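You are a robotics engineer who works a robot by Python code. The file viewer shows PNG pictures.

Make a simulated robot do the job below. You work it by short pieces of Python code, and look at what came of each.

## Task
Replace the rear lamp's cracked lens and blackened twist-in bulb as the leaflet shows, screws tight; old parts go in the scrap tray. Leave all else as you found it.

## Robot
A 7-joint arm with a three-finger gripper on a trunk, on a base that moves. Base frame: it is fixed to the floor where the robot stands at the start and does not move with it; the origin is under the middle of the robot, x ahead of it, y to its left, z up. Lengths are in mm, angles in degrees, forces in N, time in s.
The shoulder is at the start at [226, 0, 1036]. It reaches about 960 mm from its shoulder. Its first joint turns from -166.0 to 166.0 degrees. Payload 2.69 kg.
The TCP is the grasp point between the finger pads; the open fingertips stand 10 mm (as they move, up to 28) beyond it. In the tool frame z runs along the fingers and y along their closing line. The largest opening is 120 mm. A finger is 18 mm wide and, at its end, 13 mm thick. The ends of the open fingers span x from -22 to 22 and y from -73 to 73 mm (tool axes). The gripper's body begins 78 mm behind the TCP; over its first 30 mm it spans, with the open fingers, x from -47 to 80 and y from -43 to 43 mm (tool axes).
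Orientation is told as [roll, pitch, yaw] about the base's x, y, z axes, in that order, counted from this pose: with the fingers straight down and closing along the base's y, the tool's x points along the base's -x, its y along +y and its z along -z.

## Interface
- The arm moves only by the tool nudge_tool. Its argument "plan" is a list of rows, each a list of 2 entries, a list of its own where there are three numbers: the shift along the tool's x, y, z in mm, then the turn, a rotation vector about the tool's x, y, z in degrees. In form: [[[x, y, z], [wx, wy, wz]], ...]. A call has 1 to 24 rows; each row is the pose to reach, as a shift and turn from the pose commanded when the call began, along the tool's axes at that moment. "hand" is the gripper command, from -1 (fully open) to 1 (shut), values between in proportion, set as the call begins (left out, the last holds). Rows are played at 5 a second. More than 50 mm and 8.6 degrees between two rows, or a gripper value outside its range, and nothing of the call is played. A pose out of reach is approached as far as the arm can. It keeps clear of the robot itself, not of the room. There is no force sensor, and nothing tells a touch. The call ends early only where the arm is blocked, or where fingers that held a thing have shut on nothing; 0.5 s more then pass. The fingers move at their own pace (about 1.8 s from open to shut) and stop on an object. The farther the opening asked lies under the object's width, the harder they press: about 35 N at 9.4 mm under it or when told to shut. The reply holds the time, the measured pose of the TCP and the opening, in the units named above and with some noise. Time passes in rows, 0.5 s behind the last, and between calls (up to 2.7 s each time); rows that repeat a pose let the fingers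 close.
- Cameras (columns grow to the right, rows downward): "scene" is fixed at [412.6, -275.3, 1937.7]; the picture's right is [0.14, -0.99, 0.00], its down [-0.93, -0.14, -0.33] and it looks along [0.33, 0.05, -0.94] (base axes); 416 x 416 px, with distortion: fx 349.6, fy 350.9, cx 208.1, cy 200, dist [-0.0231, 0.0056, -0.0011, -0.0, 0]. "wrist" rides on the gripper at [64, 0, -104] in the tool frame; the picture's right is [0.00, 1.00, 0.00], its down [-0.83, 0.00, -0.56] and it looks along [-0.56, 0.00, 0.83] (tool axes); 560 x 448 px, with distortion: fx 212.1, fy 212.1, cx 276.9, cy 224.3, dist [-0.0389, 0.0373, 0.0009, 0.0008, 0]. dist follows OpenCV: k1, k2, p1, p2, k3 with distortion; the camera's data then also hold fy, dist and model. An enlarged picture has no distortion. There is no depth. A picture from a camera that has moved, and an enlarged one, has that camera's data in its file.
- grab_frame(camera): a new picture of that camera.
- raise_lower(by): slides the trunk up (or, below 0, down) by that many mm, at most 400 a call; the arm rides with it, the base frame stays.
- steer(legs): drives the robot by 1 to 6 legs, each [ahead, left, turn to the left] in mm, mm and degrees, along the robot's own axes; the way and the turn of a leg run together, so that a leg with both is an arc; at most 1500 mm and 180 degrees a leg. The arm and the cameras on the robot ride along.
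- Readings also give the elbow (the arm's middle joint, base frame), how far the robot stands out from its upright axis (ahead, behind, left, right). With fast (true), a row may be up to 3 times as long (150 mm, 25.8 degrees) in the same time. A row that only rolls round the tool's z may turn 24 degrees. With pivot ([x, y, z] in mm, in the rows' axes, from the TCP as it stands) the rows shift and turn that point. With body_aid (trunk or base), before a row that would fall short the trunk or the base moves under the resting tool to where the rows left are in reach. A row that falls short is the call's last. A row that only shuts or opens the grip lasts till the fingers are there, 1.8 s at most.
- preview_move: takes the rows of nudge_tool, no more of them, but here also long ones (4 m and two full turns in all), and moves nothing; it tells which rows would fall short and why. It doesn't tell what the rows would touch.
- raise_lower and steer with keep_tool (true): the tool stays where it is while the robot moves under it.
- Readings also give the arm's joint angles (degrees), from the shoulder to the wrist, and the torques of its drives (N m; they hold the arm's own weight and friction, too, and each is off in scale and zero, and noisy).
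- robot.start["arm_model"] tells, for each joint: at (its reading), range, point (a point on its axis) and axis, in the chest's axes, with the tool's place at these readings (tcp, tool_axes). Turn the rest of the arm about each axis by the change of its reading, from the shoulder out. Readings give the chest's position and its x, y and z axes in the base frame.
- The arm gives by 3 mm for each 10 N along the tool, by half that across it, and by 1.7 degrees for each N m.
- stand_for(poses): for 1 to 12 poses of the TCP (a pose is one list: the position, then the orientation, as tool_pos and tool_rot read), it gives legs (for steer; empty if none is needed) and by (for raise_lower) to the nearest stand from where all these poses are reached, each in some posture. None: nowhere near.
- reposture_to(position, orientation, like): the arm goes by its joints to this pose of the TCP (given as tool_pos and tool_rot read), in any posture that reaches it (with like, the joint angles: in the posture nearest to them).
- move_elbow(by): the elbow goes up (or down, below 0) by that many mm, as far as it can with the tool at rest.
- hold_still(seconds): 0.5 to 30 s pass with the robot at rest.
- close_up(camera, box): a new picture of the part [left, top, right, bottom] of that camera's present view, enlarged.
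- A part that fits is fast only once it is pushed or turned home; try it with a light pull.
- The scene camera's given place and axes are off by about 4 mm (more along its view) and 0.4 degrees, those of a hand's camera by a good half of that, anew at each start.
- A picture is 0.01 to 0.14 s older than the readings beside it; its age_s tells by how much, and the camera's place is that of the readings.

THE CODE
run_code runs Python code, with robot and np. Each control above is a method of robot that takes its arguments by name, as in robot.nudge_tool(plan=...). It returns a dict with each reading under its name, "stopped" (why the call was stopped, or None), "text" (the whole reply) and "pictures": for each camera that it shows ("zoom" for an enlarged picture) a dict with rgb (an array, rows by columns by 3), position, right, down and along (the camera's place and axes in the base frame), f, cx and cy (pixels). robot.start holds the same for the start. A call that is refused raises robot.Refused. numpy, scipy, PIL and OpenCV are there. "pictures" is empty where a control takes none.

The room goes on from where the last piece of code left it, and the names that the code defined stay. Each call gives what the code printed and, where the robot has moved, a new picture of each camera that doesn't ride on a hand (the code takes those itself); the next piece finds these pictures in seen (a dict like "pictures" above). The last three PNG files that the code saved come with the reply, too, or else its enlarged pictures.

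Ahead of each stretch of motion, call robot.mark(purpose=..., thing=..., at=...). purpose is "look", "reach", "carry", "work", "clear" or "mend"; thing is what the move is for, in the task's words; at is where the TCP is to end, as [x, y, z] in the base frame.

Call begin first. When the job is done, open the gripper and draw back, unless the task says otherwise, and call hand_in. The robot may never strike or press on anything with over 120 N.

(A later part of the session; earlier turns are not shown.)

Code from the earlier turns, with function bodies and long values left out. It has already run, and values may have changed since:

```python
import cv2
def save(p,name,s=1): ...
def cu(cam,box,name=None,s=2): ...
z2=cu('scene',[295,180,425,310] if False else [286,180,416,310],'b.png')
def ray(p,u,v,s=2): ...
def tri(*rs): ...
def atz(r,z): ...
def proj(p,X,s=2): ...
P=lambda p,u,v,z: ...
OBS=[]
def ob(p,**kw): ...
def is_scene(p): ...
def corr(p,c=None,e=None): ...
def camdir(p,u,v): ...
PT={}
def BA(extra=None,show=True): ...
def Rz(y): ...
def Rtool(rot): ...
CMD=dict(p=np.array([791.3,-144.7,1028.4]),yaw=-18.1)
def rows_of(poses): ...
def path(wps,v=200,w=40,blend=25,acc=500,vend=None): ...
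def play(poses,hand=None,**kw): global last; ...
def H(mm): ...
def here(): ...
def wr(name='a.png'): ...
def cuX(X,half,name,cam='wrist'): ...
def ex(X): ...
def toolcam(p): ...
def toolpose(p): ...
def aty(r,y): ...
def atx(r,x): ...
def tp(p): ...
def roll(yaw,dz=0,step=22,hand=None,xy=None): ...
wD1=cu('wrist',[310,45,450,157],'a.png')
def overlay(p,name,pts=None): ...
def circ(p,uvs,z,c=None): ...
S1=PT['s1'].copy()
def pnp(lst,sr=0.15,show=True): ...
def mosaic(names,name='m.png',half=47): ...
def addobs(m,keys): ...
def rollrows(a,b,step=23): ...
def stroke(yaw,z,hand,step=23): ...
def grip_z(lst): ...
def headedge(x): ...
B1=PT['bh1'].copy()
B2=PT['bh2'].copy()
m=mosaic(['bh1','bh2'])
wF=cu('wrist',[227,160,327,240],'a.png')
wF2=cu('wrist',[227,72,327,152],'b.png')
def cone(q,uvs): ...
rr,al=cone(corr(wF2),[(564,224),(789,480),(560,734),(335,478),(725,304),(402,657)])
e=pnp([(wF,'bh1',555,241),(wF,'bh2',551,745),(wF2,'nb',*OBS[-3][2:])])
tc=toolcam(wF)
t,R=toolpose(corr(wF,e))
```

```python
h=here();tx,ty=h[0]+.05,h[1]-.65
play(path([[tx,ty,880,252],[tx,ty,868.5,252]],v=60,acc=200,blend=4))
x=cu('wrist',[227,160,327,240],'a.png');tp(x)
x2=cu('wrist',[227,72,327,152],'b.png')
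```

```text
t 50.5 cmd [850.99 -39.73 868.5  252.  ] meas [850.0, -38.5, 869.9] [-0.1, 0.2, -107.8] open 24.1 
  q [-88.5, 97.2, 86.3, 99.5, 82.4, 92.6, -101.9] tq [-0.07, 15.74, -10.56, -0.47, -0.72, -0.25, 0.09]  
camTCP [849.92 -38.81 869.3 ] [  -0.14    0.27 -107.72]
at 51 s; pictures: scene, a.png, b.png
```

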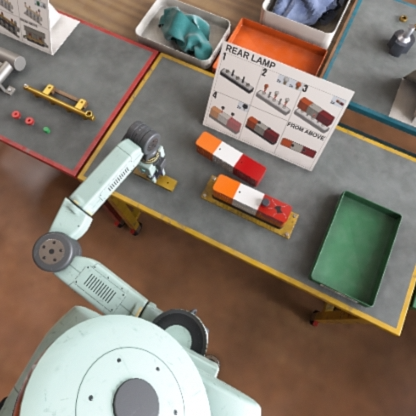

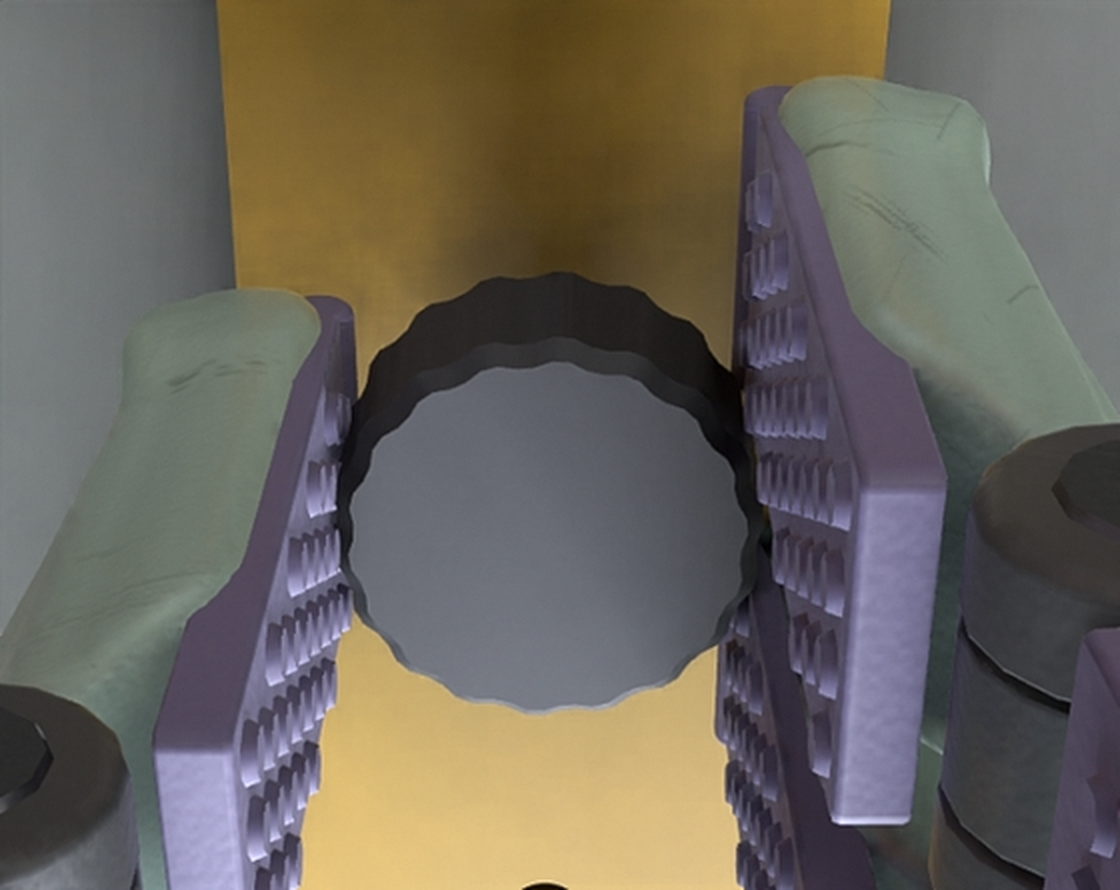

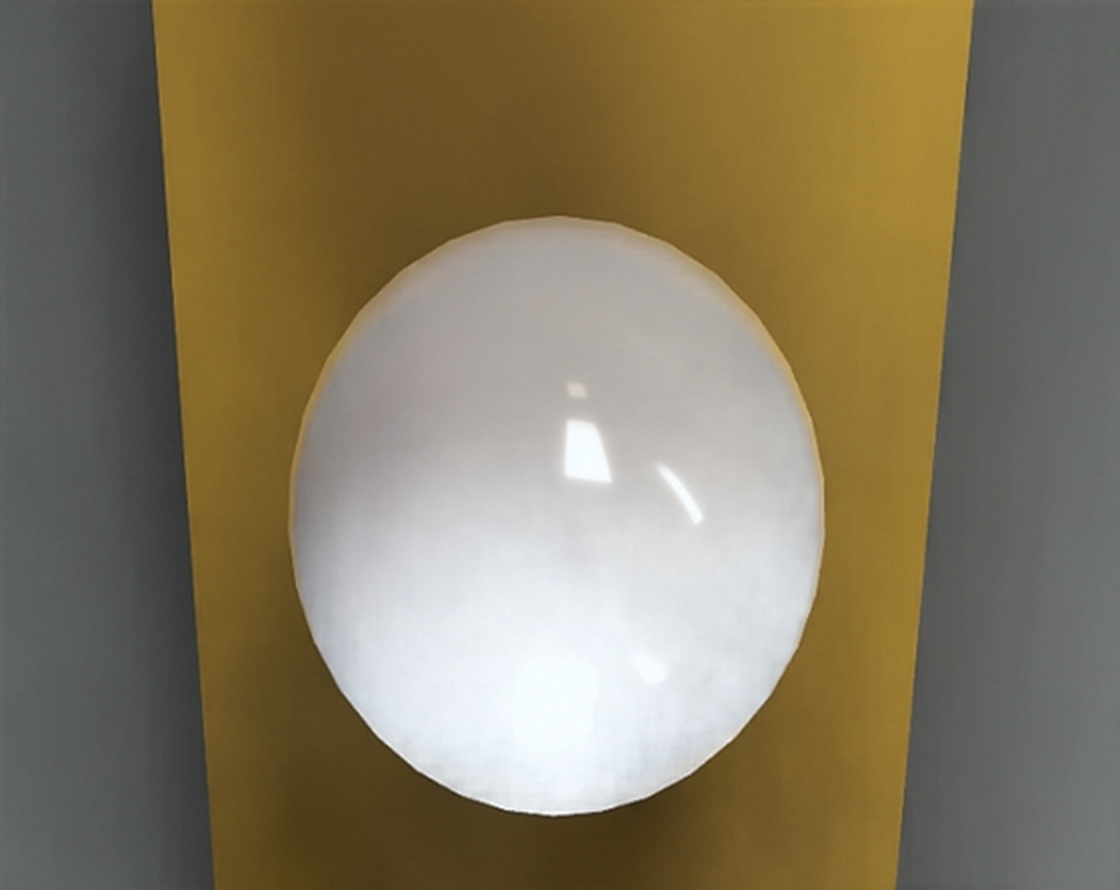

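```python
def bulbuv(p,uvs):
    rr,al=cone(corr(p),uvs);return tuple(proj(corr(p),rr[0]+100*rr[1])),12.858/np.sin(al)
m=mosaic(['bh2'])
uv,dist=bulbuv(x2,[(560,216),(825,512),(555,817),(289,510)]);print(dist,np.linalg.norm(corr(x2)['position']-PT['nb']))
pnp([m['bh2'],(x2,'nb',*uv)])
play([here()+[0,0,-3.5,0]])
m=mosaic(['bh2']);tp(m['bh2'][0])
x2=cu('wrist',[227,72,327,152],'b.png')
```

```text
124.95687261977821 125.03523166081952
PnP grip centre [850.6  -38.82 869.99] [  -0.14    0.24 -107.71] at tip [850.58 -38.73 849.99] res [ 0.02  0.05 -0.02  0.  ]
t 51.1 cmd [850.99 -39.73 865.   252.  ] meas [849.4, -38.7, 866.4] [-0.1, 0.2, -107.8] open 24.1 
  q [-88.5, 97.0, 86.6, 99.6, 82.7, 92.4, -101.9] tq [-0.12, 15.88, -10.91, -0.31, -0.82, -0.3, 0.12]  
camTCP [849.11 -40.29 866.85] [  -0.26    0.23 -107.79]
at 51 s; pictures: scene, m.png, b.png
```

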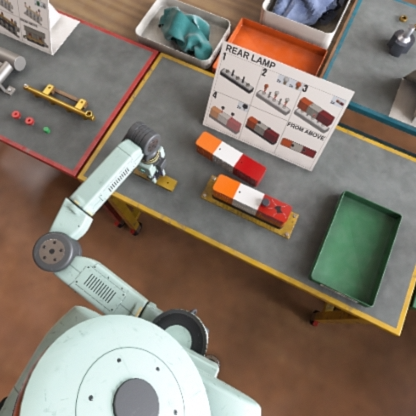

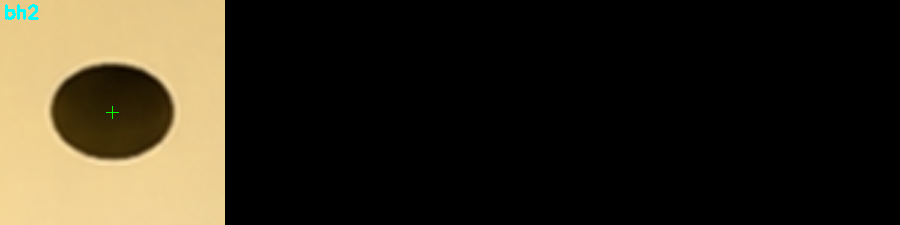

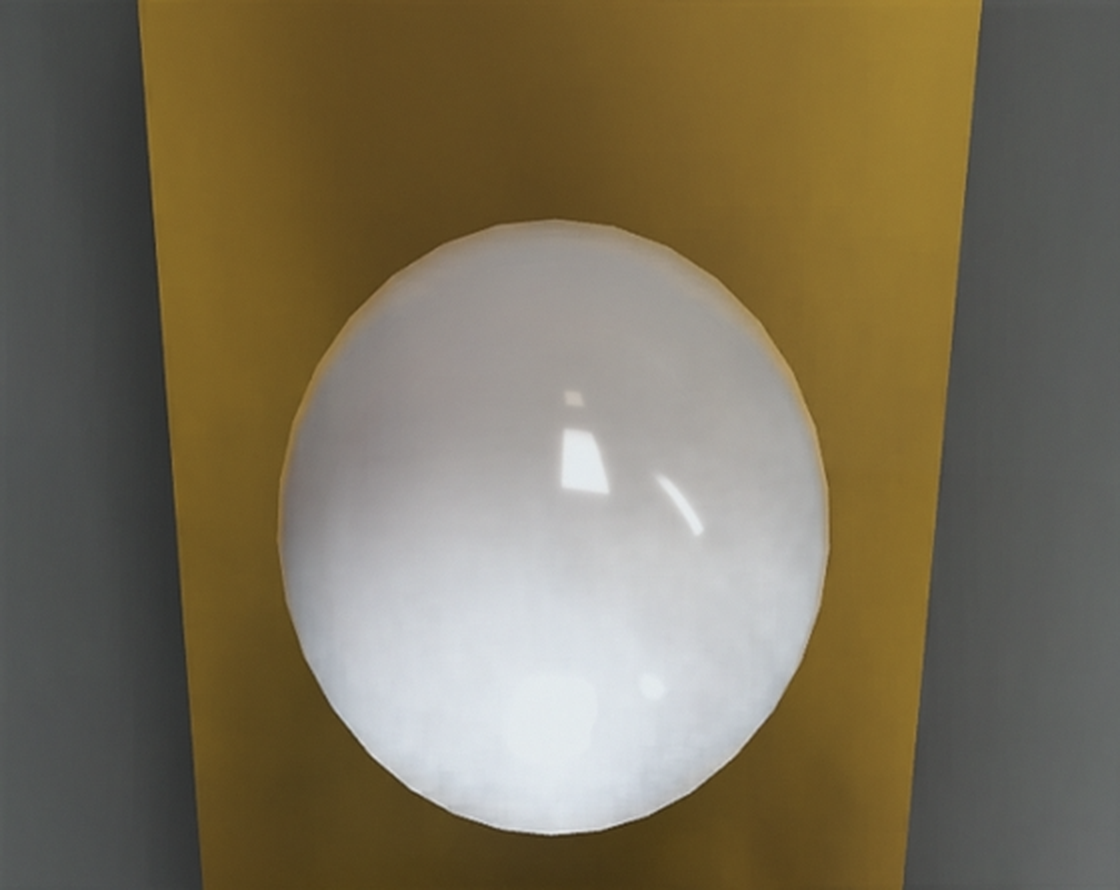

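```python
S2=np.array([783.8,-404.5,927.4])
h=here()
robot.mark(purpose='clear',thing='left lens screw',at=[h[0],h[1],900])
play([h],hand=H(40))
x=cu('wrist',[227,160,327,240],'a.png')
robot.mark(purpose='reach',thing='right lens screw',at=[S2[0],S2[1],938.3])
pp=path([[h[0],h[1],905,252],[840,-110,975,170],[S2[0],S2[1],990,-55],[S2[0],S2[1],938.3,-60]],v=230,w=112,blend=30,vend=300)
print(len(pp))
play(pp,fast=True)
m=mosaic(['oc1','oc2','of1','of2','nc1','nc2','nf1','nf2','nh2','nh1'])
wG=cu('wrist',[207,140,347,252],'b.png');tp(wG)
```

```text
t 51.9 cmd [850.99 -39.73 865.   252.  ] meas [848.6, -41.4, 864.7] [-0.1, 0.1, -108.3] open 39.7 
  q [-88.4, 97.0, 86.6, 99.7, 82.7, 92.4, -101.5] tq [-1.44, 16.64, -11.1, -2.05, -0.17, 0.14, 0.18]  
19
t 56.3 cmd [ 783.8 -404.5  938.3  -60. ] meas [782.3, -405.1, 937.1] [0.3, 0.0, -60.2] open 39.7 
  q [-49.2, 98.3, 75.3, 109.1, 77.3, 101.0, 159.9] tq [-1.79, 16.03, -10.14, -2.19, -0.11, 0.12, 0.15]  
camTCP [ 782.13 -406.52  938.08] [  0.16   0.02 -60.32]
at 56 s; pictures: scene, a.png, m.png, b.png
```

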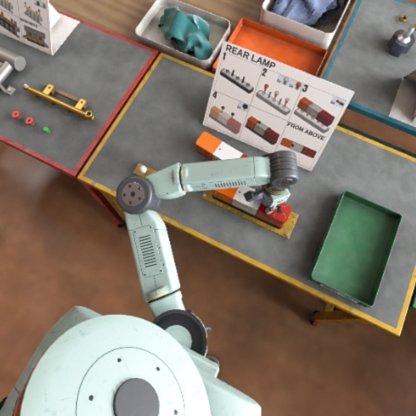

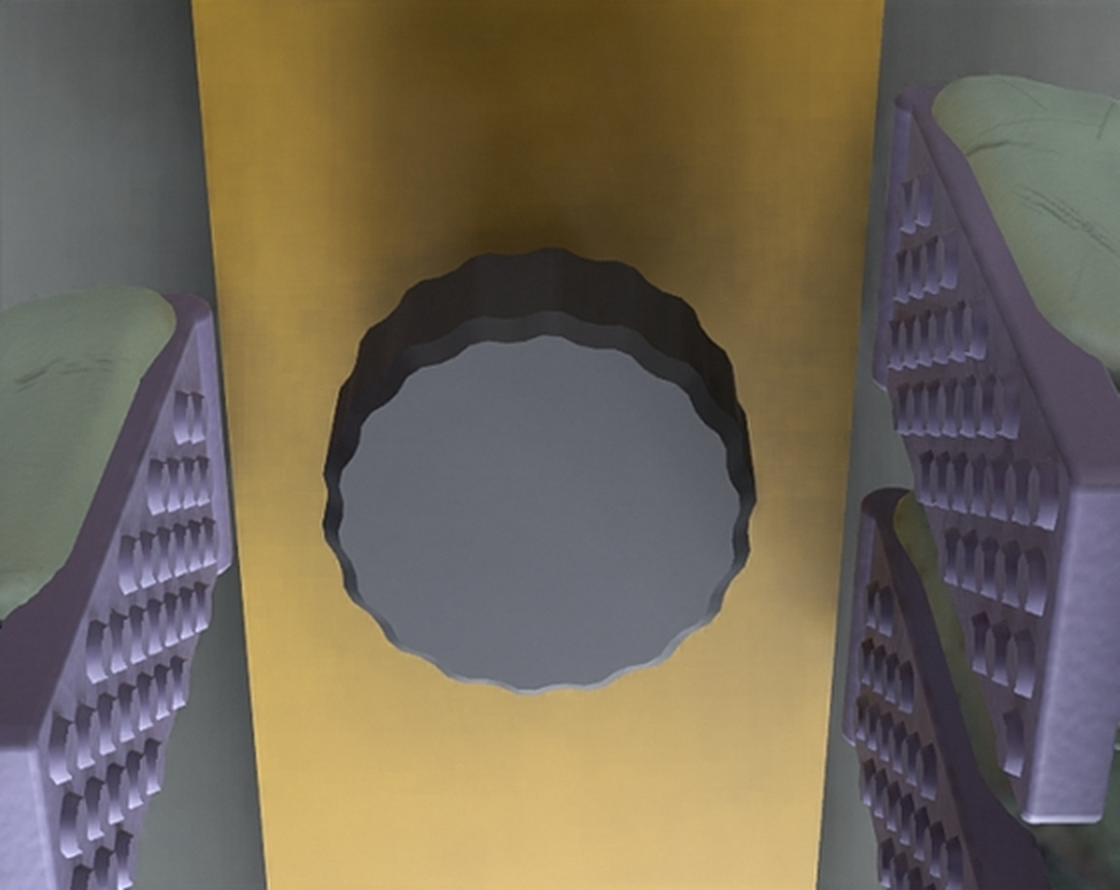

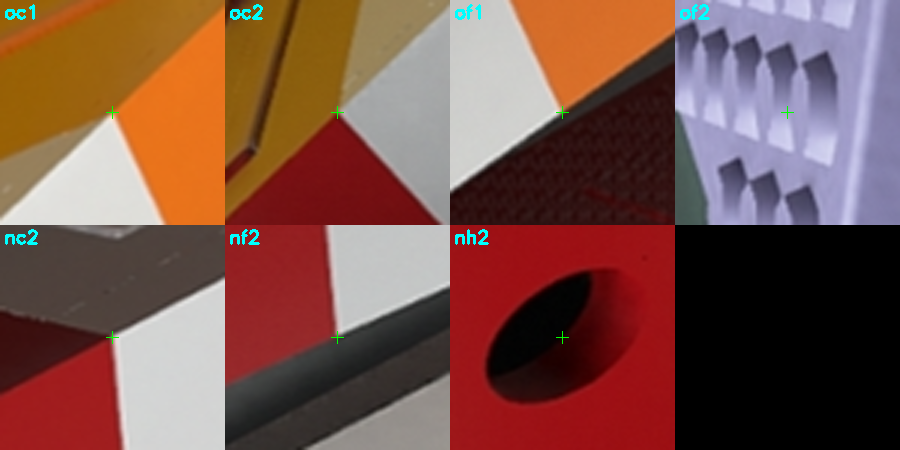

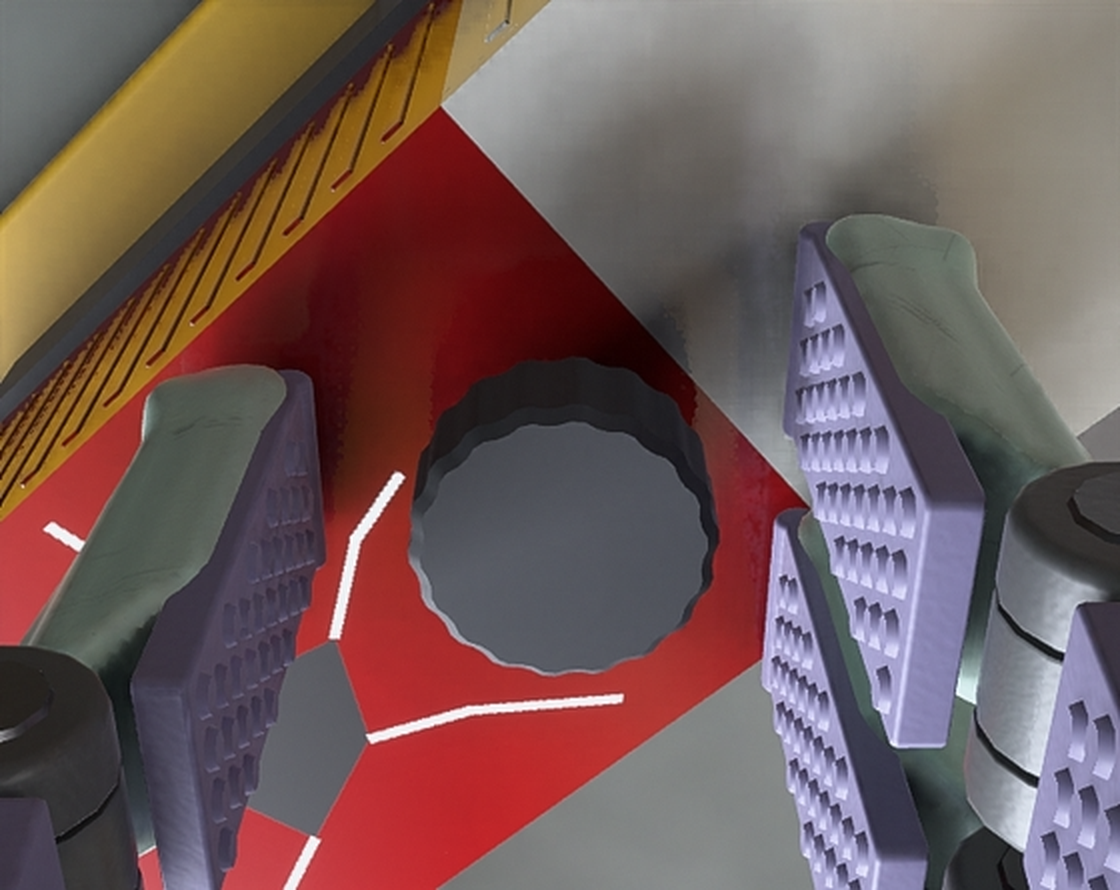

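```python
k2=['oc1','oc2','of1','nc2','nf2']
addobs(m,k2);g=grip_z([m[k] for k in k2]);print(g)
CMD['p'][:2]+=0.5*(g[:2]-CMD['p'][:2])
def stroke(yaw,z,hand,xy=None,step=23):
    a=here();b=a.copy();b[2]=z;b[3]=yaw
    if xy is not None:b[:2]=xy[:2]
    return play([a]+rollrows(a,b,step),hand=hand)
for i in range(5):
    out=i*1.0
    robot.mark(purpose='work',thing='right lens screw',at=[S2[0],S2[1],938.3+out+(4.6 if i>2 else 1.5)])
    if i: stroke(-60,938.3+out,H(36))
    stroke(269,938.3+out+(4.6 if i>2 else 1.5),H(15),S2)
    m=mosaic(['oc1','oc2','of1','nc2']);g=grip_z([m[k] for k in ('oc1','oc2','of1')]);print('stroke',i+1,g)
    if g[2]-938.3-out>3: break
x=cu('wrist',[207,140,347,252],'b.png');wr('a.png');
```

```text
[ 782.81 -404.65  937.8 ]
t 60.7 cmd [ 783.8 -404.5  939.8  269. ] meas [783.5, -403.4, 939.5] [0.2, 0.0, -91.0] open 23.9 
  q [-51.8, 111.7, 84.0, 109.0, 67.8, 88.3, -165.2] tq [0.16, 14.96, -11.31, -4.9, -0.46, -0.47, 0.09]  
Traceback (most recent call last):
  File "code29", line 14, in <module>
    m=mosaic(['oc1','oc2','of1','nc2']);g=grip_z([m[k] for k in ('oc1','oc2','of1')]);print('stroke',i+1,g)
                                                  ~^^^
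KeyError: 'oc1'
at 61 s; pictures: scene, m.png
```

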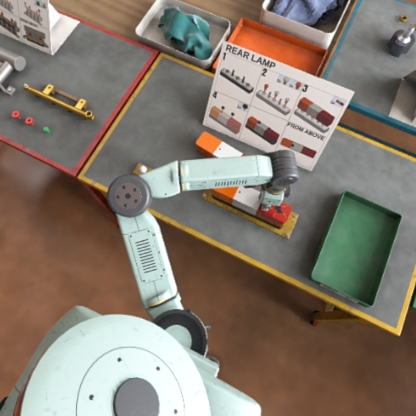

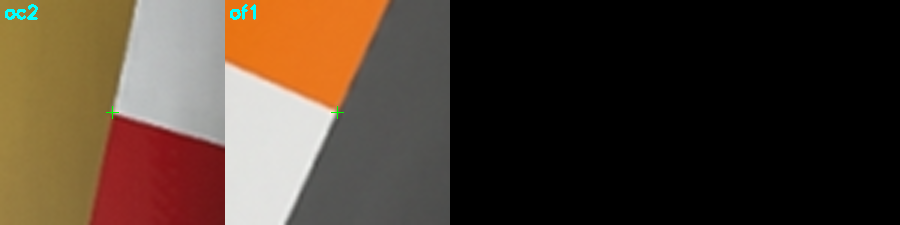

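```python
print(grip_z([m[k] for k in ('oc2','of1')]))
for i in range(1,5):
    out=i*1.0
    robot.mark(purpose='work',thing='right lens screw',at=[S2[0],S2[1],938.3+out+(4.6 if i>2 else 1.5)])
    stroke(-60,938.3+out,H(36))
    stroke(269,938.3+out+(4.6 if i>2 else 1.5),H(15),S2)
    m=mosaic(['oc2','of1']);g=grip_z(list(m.values()));print('stroke',i+1,g)
    if g[2]-938.3-out>3: break
x=cu('wrist',[207,140,347,252],'b.png');wr('a.png');
```

```text
[ 783.89 -403.9   939.13]
t 64.9 cmd [ 783.8 -404.5  939.3  -60. ] meas [782.6, -405.5, 939.2] [-0.2, -0.2, -60.2] open 35.5 
  q [-49.5, 99.7, 76.1, 108.8, 76.0, 99.7, 160.5] tq [-0.81, 15.42, -10.48, -2.72, -0.17, 0.25, 0.08]  
t 70.0 cmd [ 783.8 -404.5  940.8  269. ] meas [783.2, -403.2, 939.4] [0.0, 0.0, -90.8] open 24.2 
  q [-51.6, 110.9, 83.6, 108.8, 68.2, 89.1, -165.5] tq [-1.51, 16.13, -12.13, -4.74, -0.17, -0.06, 0.11]  
stroke 2 [ 783.92 -404.22  939.8 ]
t 74.3 cmd [ 783.8 -404.5  940.3  -60. ] meas [783.0, -403.9, 941.5] [-0.1, 0.1, -60.2] open 35.7 
  q [-49.2, 98.8, 75.1, 108.6, 76.7, 101.0, 160.2] tq [-0.8, 15.14, -10.82, -2.4, -0.22, 0.2, 0.07]  
t 78.8 cmd [ 783.8 -404.5  941.8  269. ] meas [782.7, -404.4, 942.0] [-0.1, -0.1, -91.0] open 24.4 
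  q [-51.9, 113.2, 84.8, 108.6, 66.2, 87.2, -164.3] tq [-1.43, 15.07, -11.13, -4.63, -0.35, 0.04, 0.1]  
stroke 3 [ 784.11 -404.23  942.25]
t 83.6 cmd [ 783.8 -404.5  941.3  -60. ] meas [782.8, -403.6, 941.7] [-0.1, -0.1, -59.9] open 36.0 
  q [-49.4, 100.2, 76.0, 108.5, 75.6, 99.8, 160.2] tq [-1.45, 14.99, -10.19, -2.31, -0.2, 0.13, 0.06]  
t 88.0 cmd [ 783.8 -404.5  945.9  269. ] meas [782.9, -403.8, 942.8] [-0.2, -0.2, -90.9] open 24.6 
  q [-51.8, 112.0, 84.0, 108.7, 67.2, 88.2, -164.8] tq [-0.7, 17.28, -13.54, -6.58, -0.15, -0.04, 0.05]  
stroke 4 [ 784.13 -404.59  942.31]
t 92.3 cmd [ 783.8 -404.5  942.3  -60. ] meas [783.0, -403.5, 943.2] [-0.3, -0.2, -60.3] open 35.7 
  q [-49.3, 99.3, 75.3, 108.5, 76.1, 100.6, 160.5] tq [-0.85, 15.4, -10.8, -2.7, -0.28, 0.25, 0.07]  
t 96.8 cmd [ 783.8 -404.5  946.9  269. ] meas [783.7, -403.1, 948.4] [0.0, 0.1, -90.6] open 24.1 
  q [-51.4, 111.0, 82.7, 108.1, 67.8, 90.2, -165.6] tq [-1.66, 14.97, -10.21, -3.61, -0.06, 0.0, 0.12]  
stroke 5 [ 784.38 -404.71  947.32]
at 97 s; pictures: scene, m.png, b.png, a.png
```

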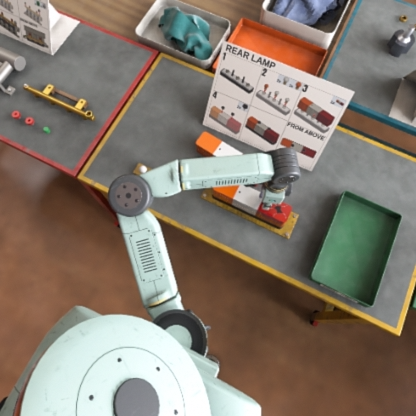

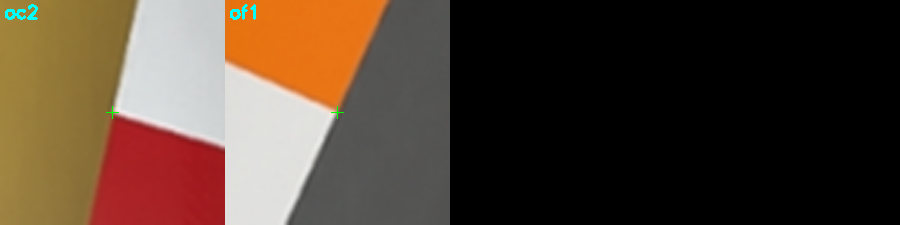

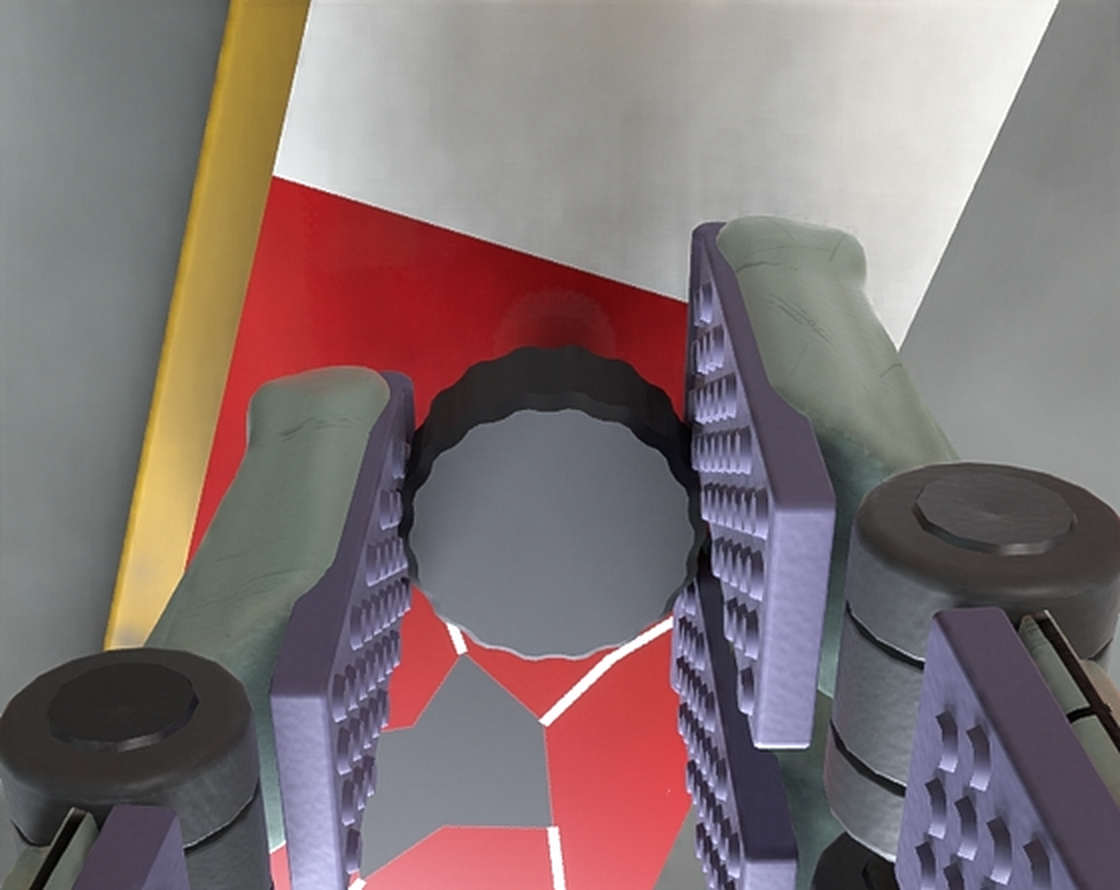

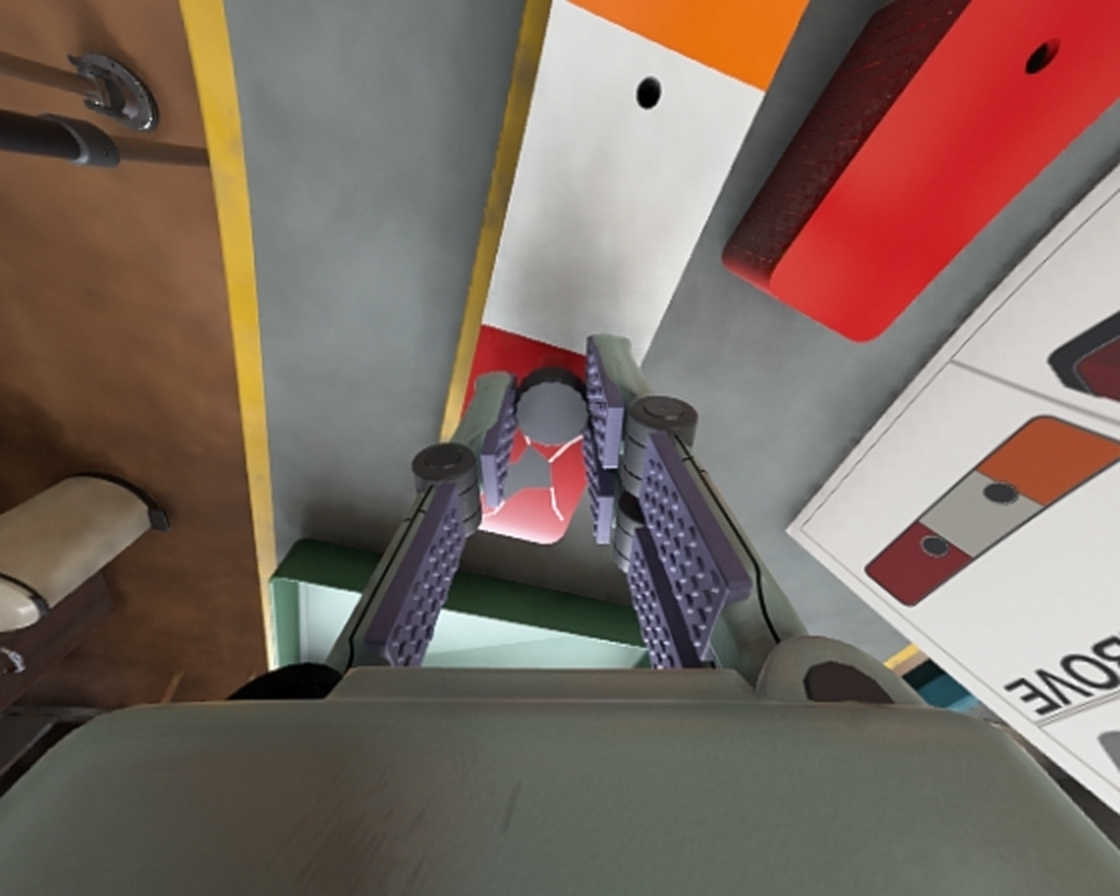

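```python
PT['oh1']=np.r_[S1[:2],909.65]
m=mosaic(['oc2','of1','oh1','nh2']);e=pnp([m[k] for k in ('oc2','of1','nh2')]);print('oh1',atz(ray(corr(m['oh1'][0],None,e),*m['oh1'][2:]),909.65))
B1=PT['bh1'].copy();B2=PT['bh2'].copy()
robot.mark(purpose='carry',thing='right lens screw',at=[B2[0],B2[1],866])
play(path([[S2[0],S2[1],984,269],[B2[0]-14,B2[1]-70,974,255],[B2[0]+.3,B2[1]-.6,925,252],[B2[0]+.3,B2[1]-.6,896,252]],v=220,blend=45))
wH=cu('wrist',[227,160,327,240],'a.png');tp(wH)
wH2=cu('wrist',[227,72,327,152],'b.png')
```

```text
Traceback (most recent call last):
  File "code31", line 3, in <module>
    m=mosaic(['oc2','of1','oh1','nh2']);e=pnp([m[k] for k in ('oc2','of1','nh2')]);print('oh1',atz(ray(corr(m['oh1'][0],None,e),*m['oh1'][2:]),909.65))
  File "code17", line 30, in mosaic
    c=min(cs,key=lambda c:np.linalg.norm(c.mean((0,1))-44.5));e=cv2.fitEllipse(cv2.convexHull(c))
                                                                ~~~~~~~~~~~~~~^^^^^^^^^^^^^^^^^^^
cv2.error: OpenCV(4.12.0) /io/opencv/modules/imgproc/src/shapedescr.cpp:361: error: (-201:Incorrect size of input array) There should be at least 5 points to fit the ellipse in function 'fitEllipseNoDirect'
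at 97 s; pictures: 174_zoom.png, 175_zoom.png, 176_zoom.png
```

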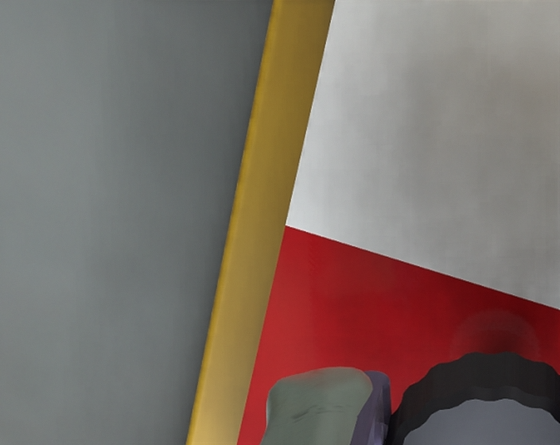

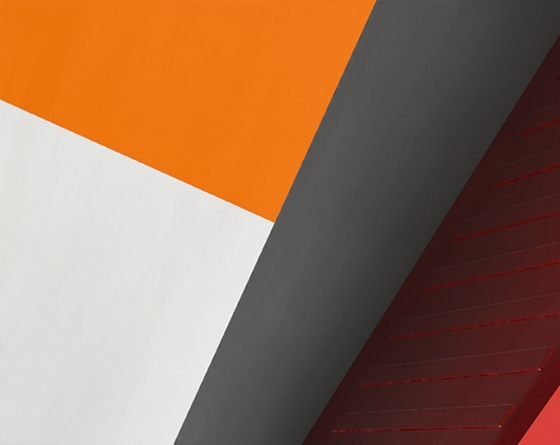

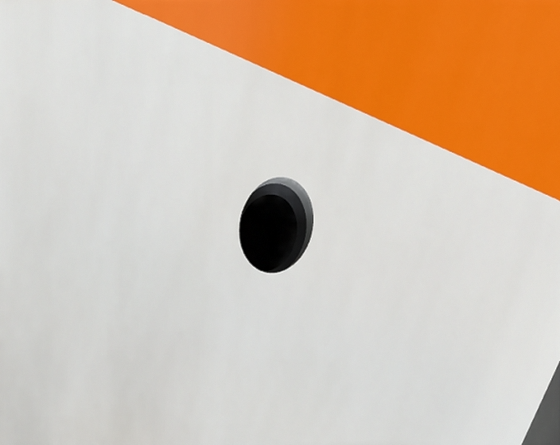

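```python
B1=PT['bh1'].copy();B2=PT['bh2'].copy()
robot.mark(purpose='carry',thing='right lens screw',at=[B2[0],B2[1],866])
play(path([[S2[0],S2[1],984,269],[B2[0]-14,B2[1]-70,974,255],[B2[0]+.3,B2[1]-.6,925,252],[B2[0]+.3,B2[1]-.6,896,252]],v=220,blend=45))
wH=cu('wrist',[227,160,327,240],'a.png');tp(wH)
wH2=cu('wrist',[227,72,327,152],'b.png')
sH=cu('scene',[215,165,281,231],'c.png')
```

```text
t 99.4 cmd [837.05 -82.43 896.   252.  ] meas [835.9, -83.5, 897.1] [-0.1, 0.1, -108.0] open 24.1 
  q [-86.7, 97.7, 81.8, 104.2, 80.5, 96.2, -108.8] tq [-1.74, 16.34, -11.07, -2.11, -0.19, 0.16, 0.15]  
camTCP [835.65 -84.2  897.84] [  -0.17    0.15 -108.05]
at 99 s; pictures: scene, a.png, b.png, c.png
```

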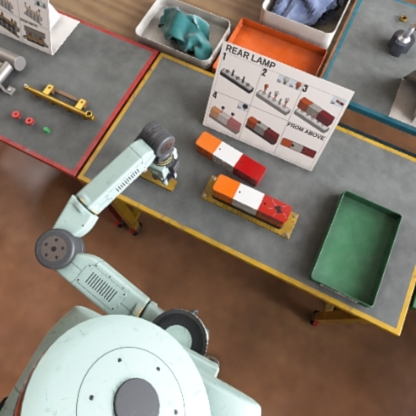

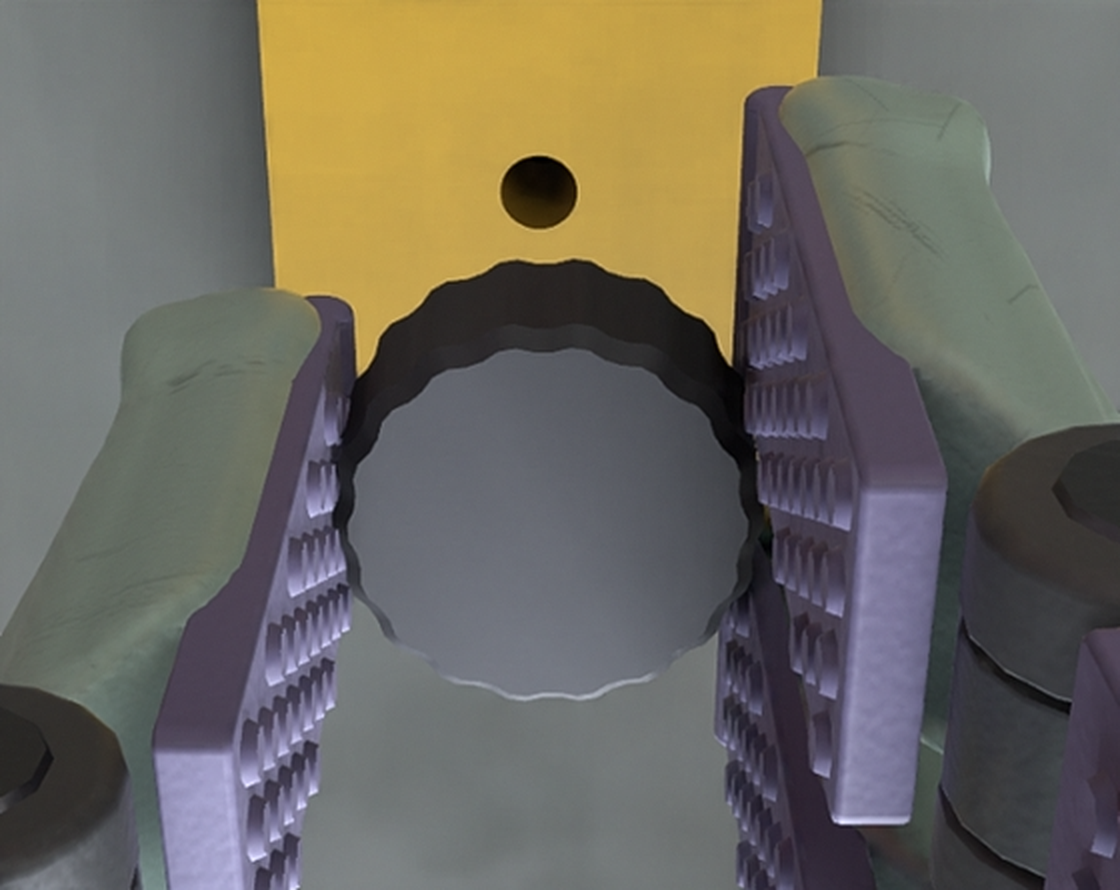

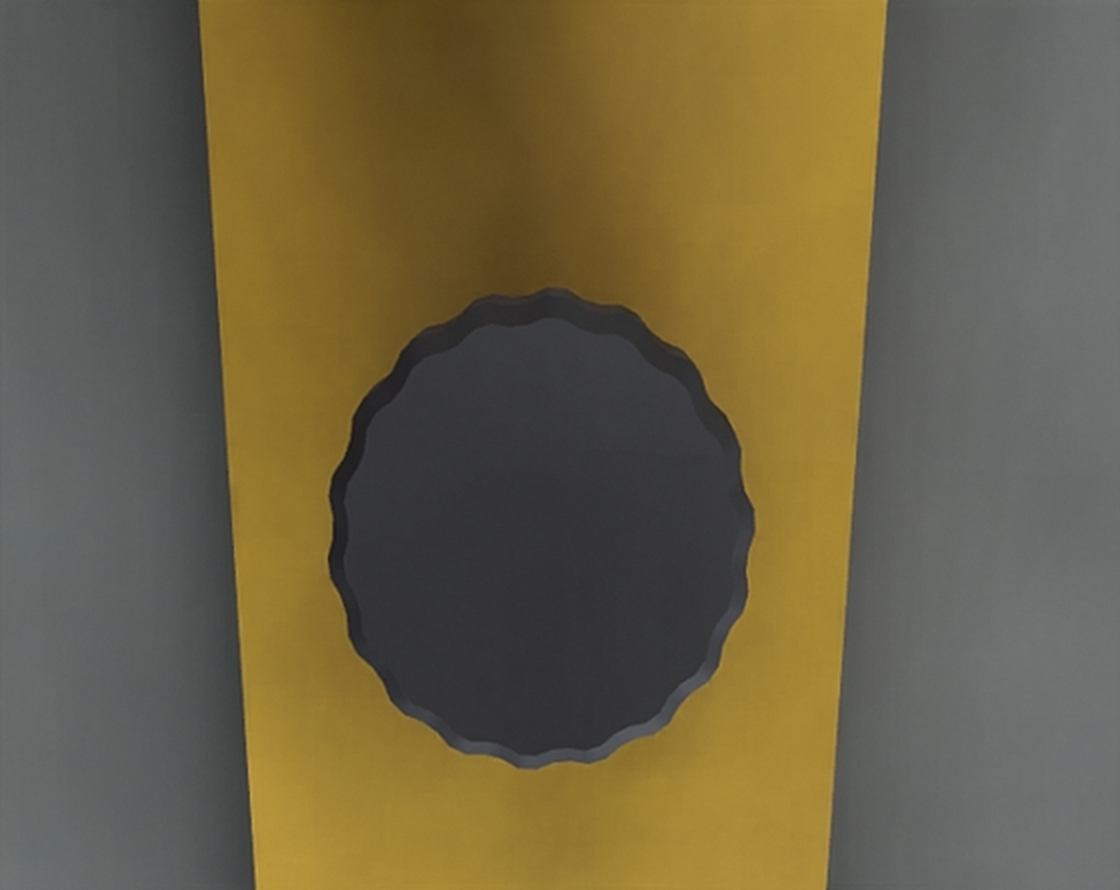

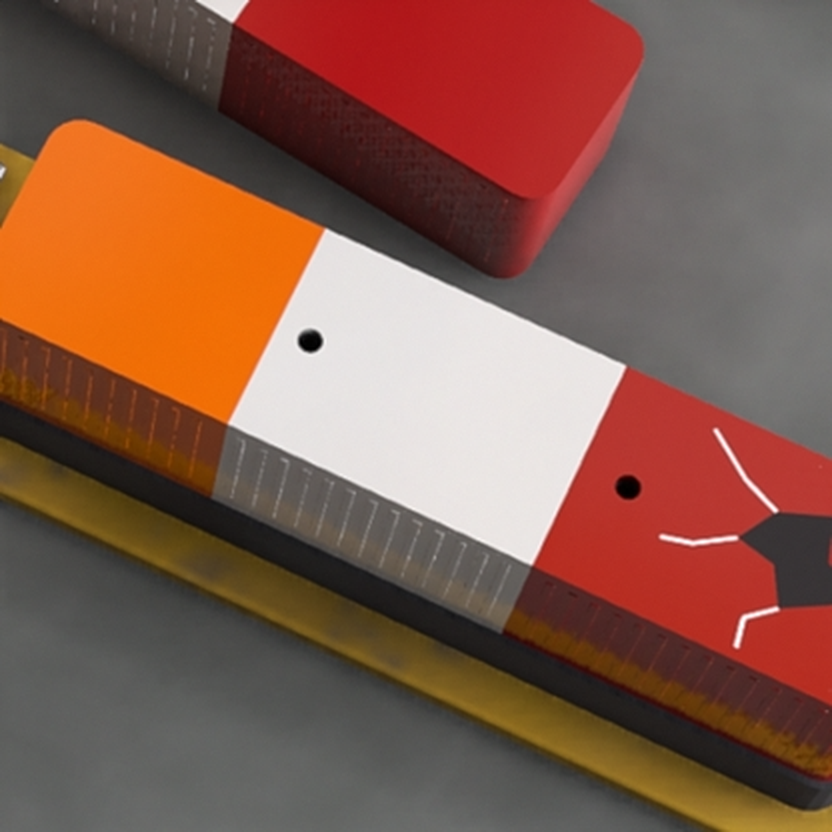

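```python
tc=toolcam(wH)
hole=atz(ray(tc,539,191.5),60.6);print(hole)
def headfit(p,z,c0=(0.8,0.8),r0=12.4,angs=np.r_[125:236:1.0],q=None,dr=2.0):
    q=q or toolcam(p);im=cv2.GaussianBlur(np.asarray(p['rgb']).astype(np.float32),(0,0),0.7);pts=[]
    rs=np.linspace(r0-dr,r0+dr,161)
    for a in np.radians(angs):
        X=np.c_[c0[0]+rs*np.cos(a),c0[1]+rs*np.sin(a),np.full(len(rs),z)]
        uv=proj(q,X,1).astype(np.float32);v=cv2.remap(im,uv[:,0:1],uv[:,1:2],cv2.INTER_CUBIC)[:,0]
        d=np.linalg.norm(v[6:]-v[:-6],axis=1);pts.append(X[np.argmax(d)+3])
    return np.array(pts)
for z in (10.8,12): print(circ(wH,[(583,348),(651,367),(704,410),(737,465),(747,527),(734,590),(700,643),(647,678),(580,694),(512,692),(448,675),(395,637),(361,583),(351,521),(362,461),(396,406),(449,367),(514,349)],z,tc))
```

```text
[ 2.57 -0.15 60.6 ]
(array([ 1.72,  0.88, 10.8 ]), np.float64(11.390029803539422), np.float64(0.11744577004306694))
(array([ 1.05,  0.88, 12.  ]), np.float64(11.507167573753277), np.float64(0.1186536102209411))
at 99 s; pictures: none, as the robot has not moved
```

```python
tx,ty=B2[0]-.2,B2[1]+.6
play(path([[tx,ty,882,252],[tx,ty,865.3,252]],v=60,acc=200,blend=4))
x=cu('wrist',[227,160,327,240],'a.png');tp(x)
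```

```text
t 100.7 cmd [836.55 -81.23 865.3  252.  ] meas [834.1, -80.9, 866.5] [-0.1, 0.1, -108.0] open 24.1 
  q [-87.2, 95.0, 84.1, 105.4, 83.6, 94.5, -109.0] tq [-1.3, 15.89, -10.39, -1.7, -0.22, 0.14, 0.17]  
camTCP [835.17 -83.11 866.76] [  -0.27    0.13 -107.96]
at 101 s; pictures: scene, a.png
```

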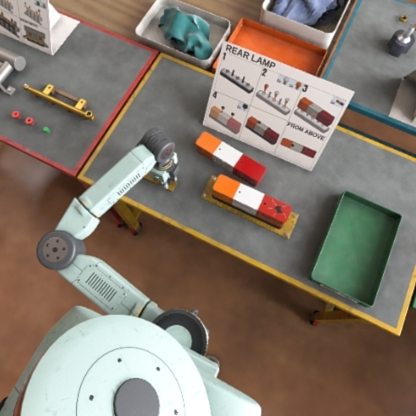

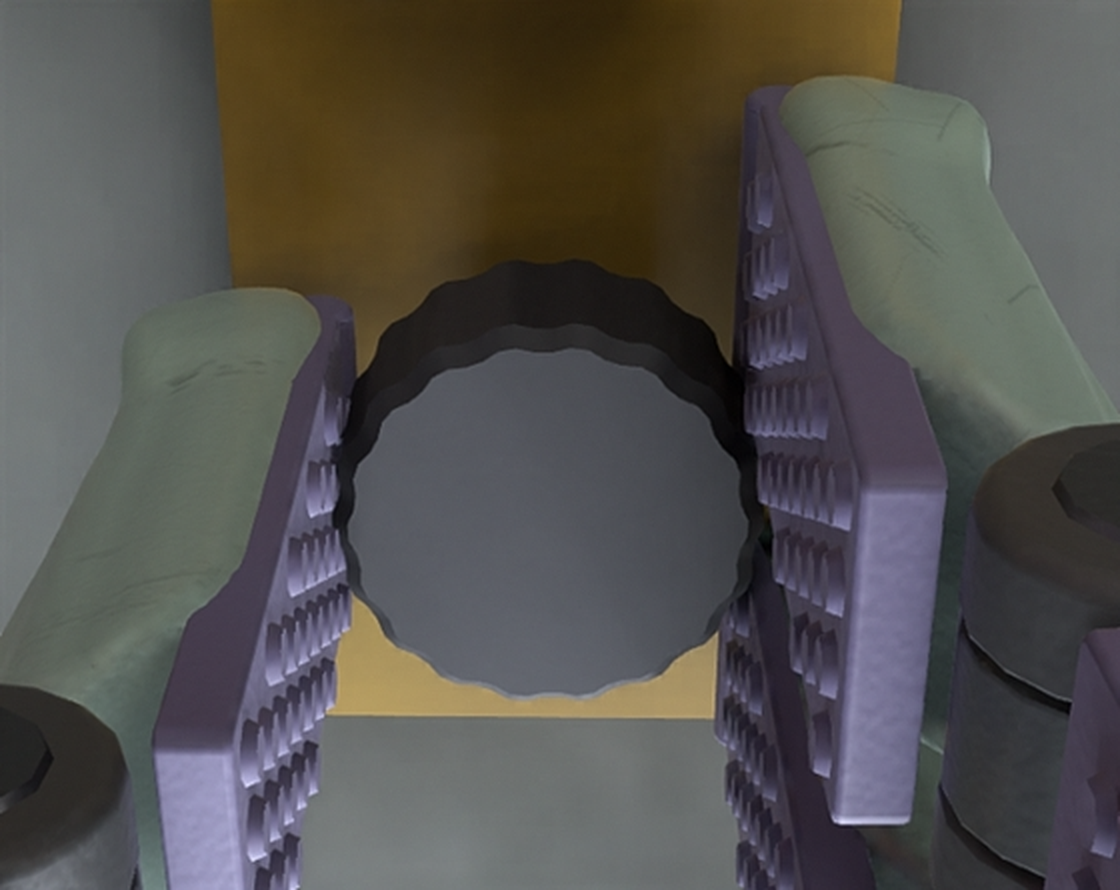

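```python
LC=np.mean([PT[k] for k in('oc1','oc2','of1','of2')],0)
d=PT['oc1']+PT['of1']-PT['oc2']-PT['of2'];LY=np.degrees(np.arctan2(d[1],d[0]));print(LC,LY)
LU=np.array([np.cos(np.radians(LY)),np.sin(np.radians(LY)),0]);LN=np.array([LU[1],-LU[0],0])
h=here()
robot.mark(purpose='clear',thing='right lens screw',at=[h[0],h[1],900])
pp=path([[h[0],h[1],910,252],[825,-170,970,252],[LC[0],LC[1],970,LY+180],[LC[0],LC[1],908,LY+180]],v=220,blend=40,vend=300)
robot.mark(purpose='reach',thing='cracked lens',at=[LC[0],LC[1],908])
play([h]+list(pp),hand=H(80))
x=wr('a.png');tp(x)
sB=cu('scene',[122,145,188,211],'b.png')
q=corr(z2)
print('floor',[atz(ray(q,u,v),824.5) for u,v in((372,105),(700,252),(522,785))])
for z in (865,875): print('rim',[atz(ray(q,u,v),z) for u,v in((372,65),(743,225),(553,808),(157,620))])
```

```text
[ 800.85 -353.11  909.65] 71.9348371211724
t 104.6 cmd [ 800.85 -353.11  908.    251.93] meas [800.3, -354.0, 907.7] [-0.1, 0.1, -108.0] open 80.0 
  q [-57.8, 104.5, 83.5, 110.8, 74.1, 91.0, -144.2] tq [-1.09, 14.64, -10.34, -3.53, -0.1, 0.12, 0.14]  
camTCP [ 798.69 -353.84  907.33] [  -0.37    0.15 -107.89]
floor [array([ 881.9 , -681.82,  824.5 ]), array([ 824.57, -854.15,  824.5 ]), array([ 539.03, -760.07,  824.5 ])]
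rim [array([ 887.22, -666.61,  865.  ]), array([ 827.35, -855.19,  865.  ]), array([ 526.21, -756.66,  865.  ]), array([ 585.55, -569.64,  865.  ])]
rim [array([ 882.8 , -662.95,  875.  ]), array([ 823.5 , -849.77,  875.  ]), array([ 525.17, -752.17,  875.  ]), array([ 583.95, -566.89,  875.  ])]
at 105 s; pictures: scene, a.png, b.png
```

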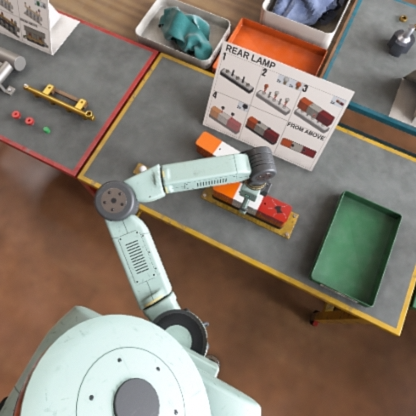

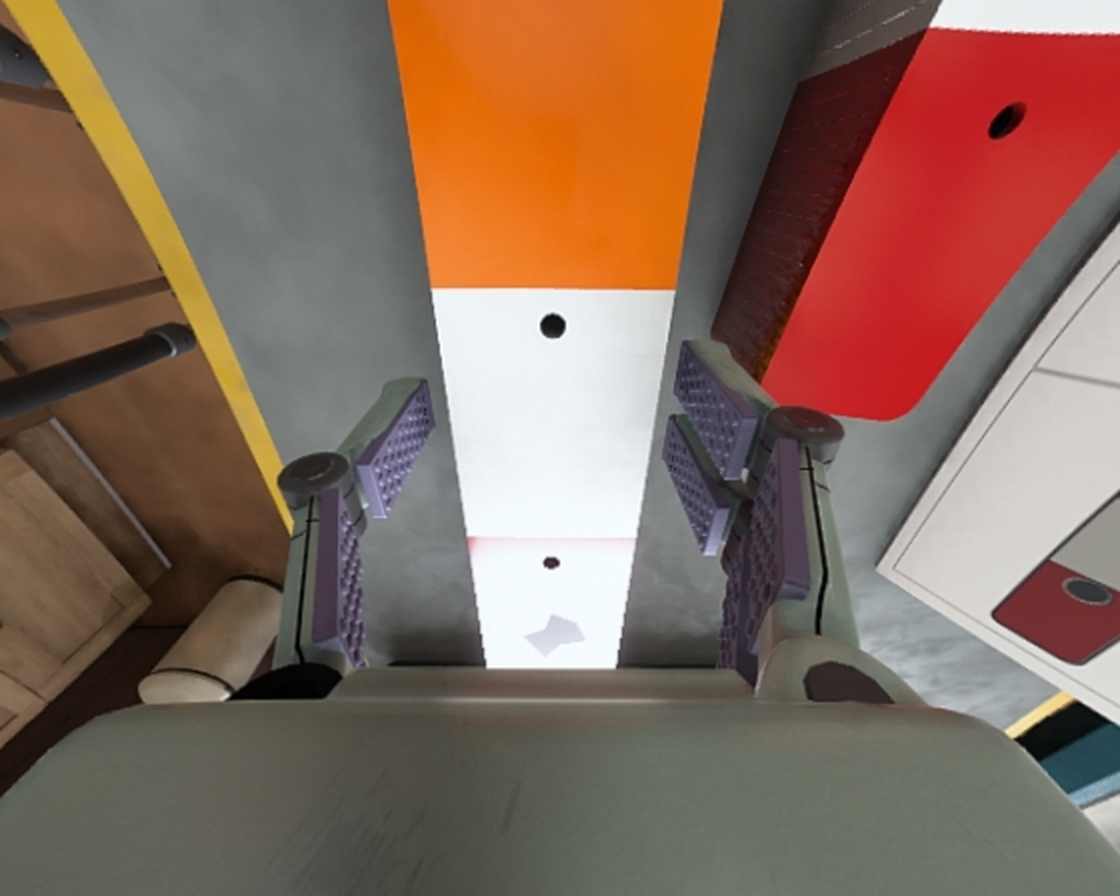

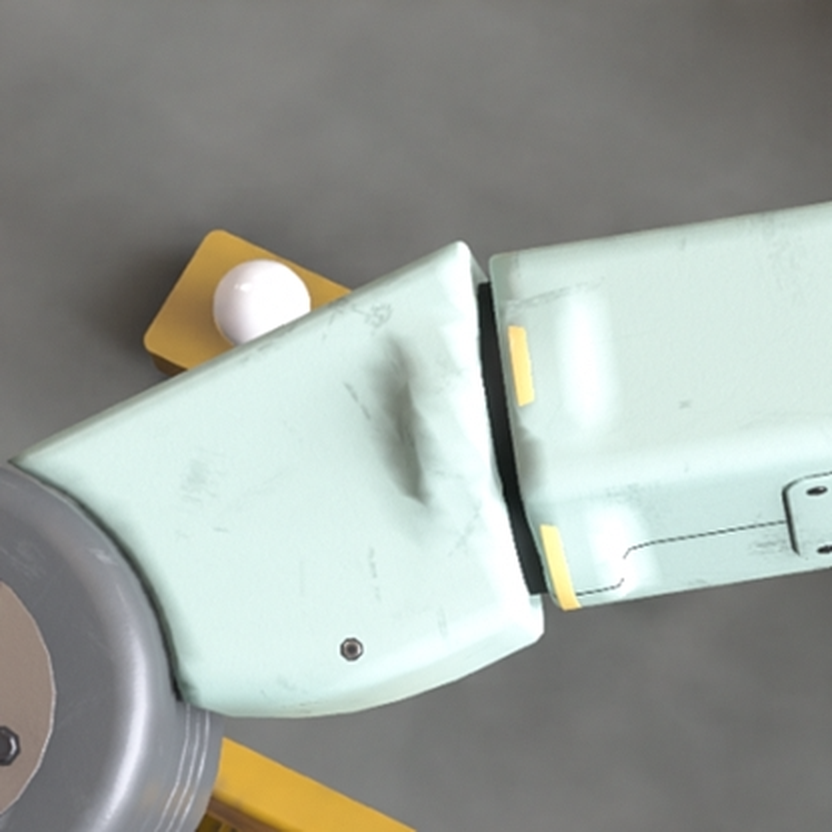

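```python
h=here()
robot.mark(purpose='work',thing='cracked lens',at=[h[0],h[1],922])
sL0=cu('scene',[200,160,300,260])
play([h]+list(path([h+[0,0,14,0]],v=40,acc=150)),hand=H(47))
wL=cu('wrist',[177,130,377,290],'a.png');tp(wL)
x=cu('scene',[200,160,300,260],'b.png')
```

```text
t 106.4 cmd [ 800.85 -353.11  922.    251.93] meas [799.9, -351.6, 922.4] [-0.1, 0.1, -108.0] open 57.9 
  q [-57.8, 105.5, 82.3, 110.0, 72.7, 92.0, -143.8] tq [-1.46, 15.58, -11.21, -3.7, -0.27, 0.27, 0.17]  
camTCP [ 799.08 -355.23  922.37] [  -0.28    0.12 -107.93]
at 106 s; pictures: scene, a.png, b.png
```

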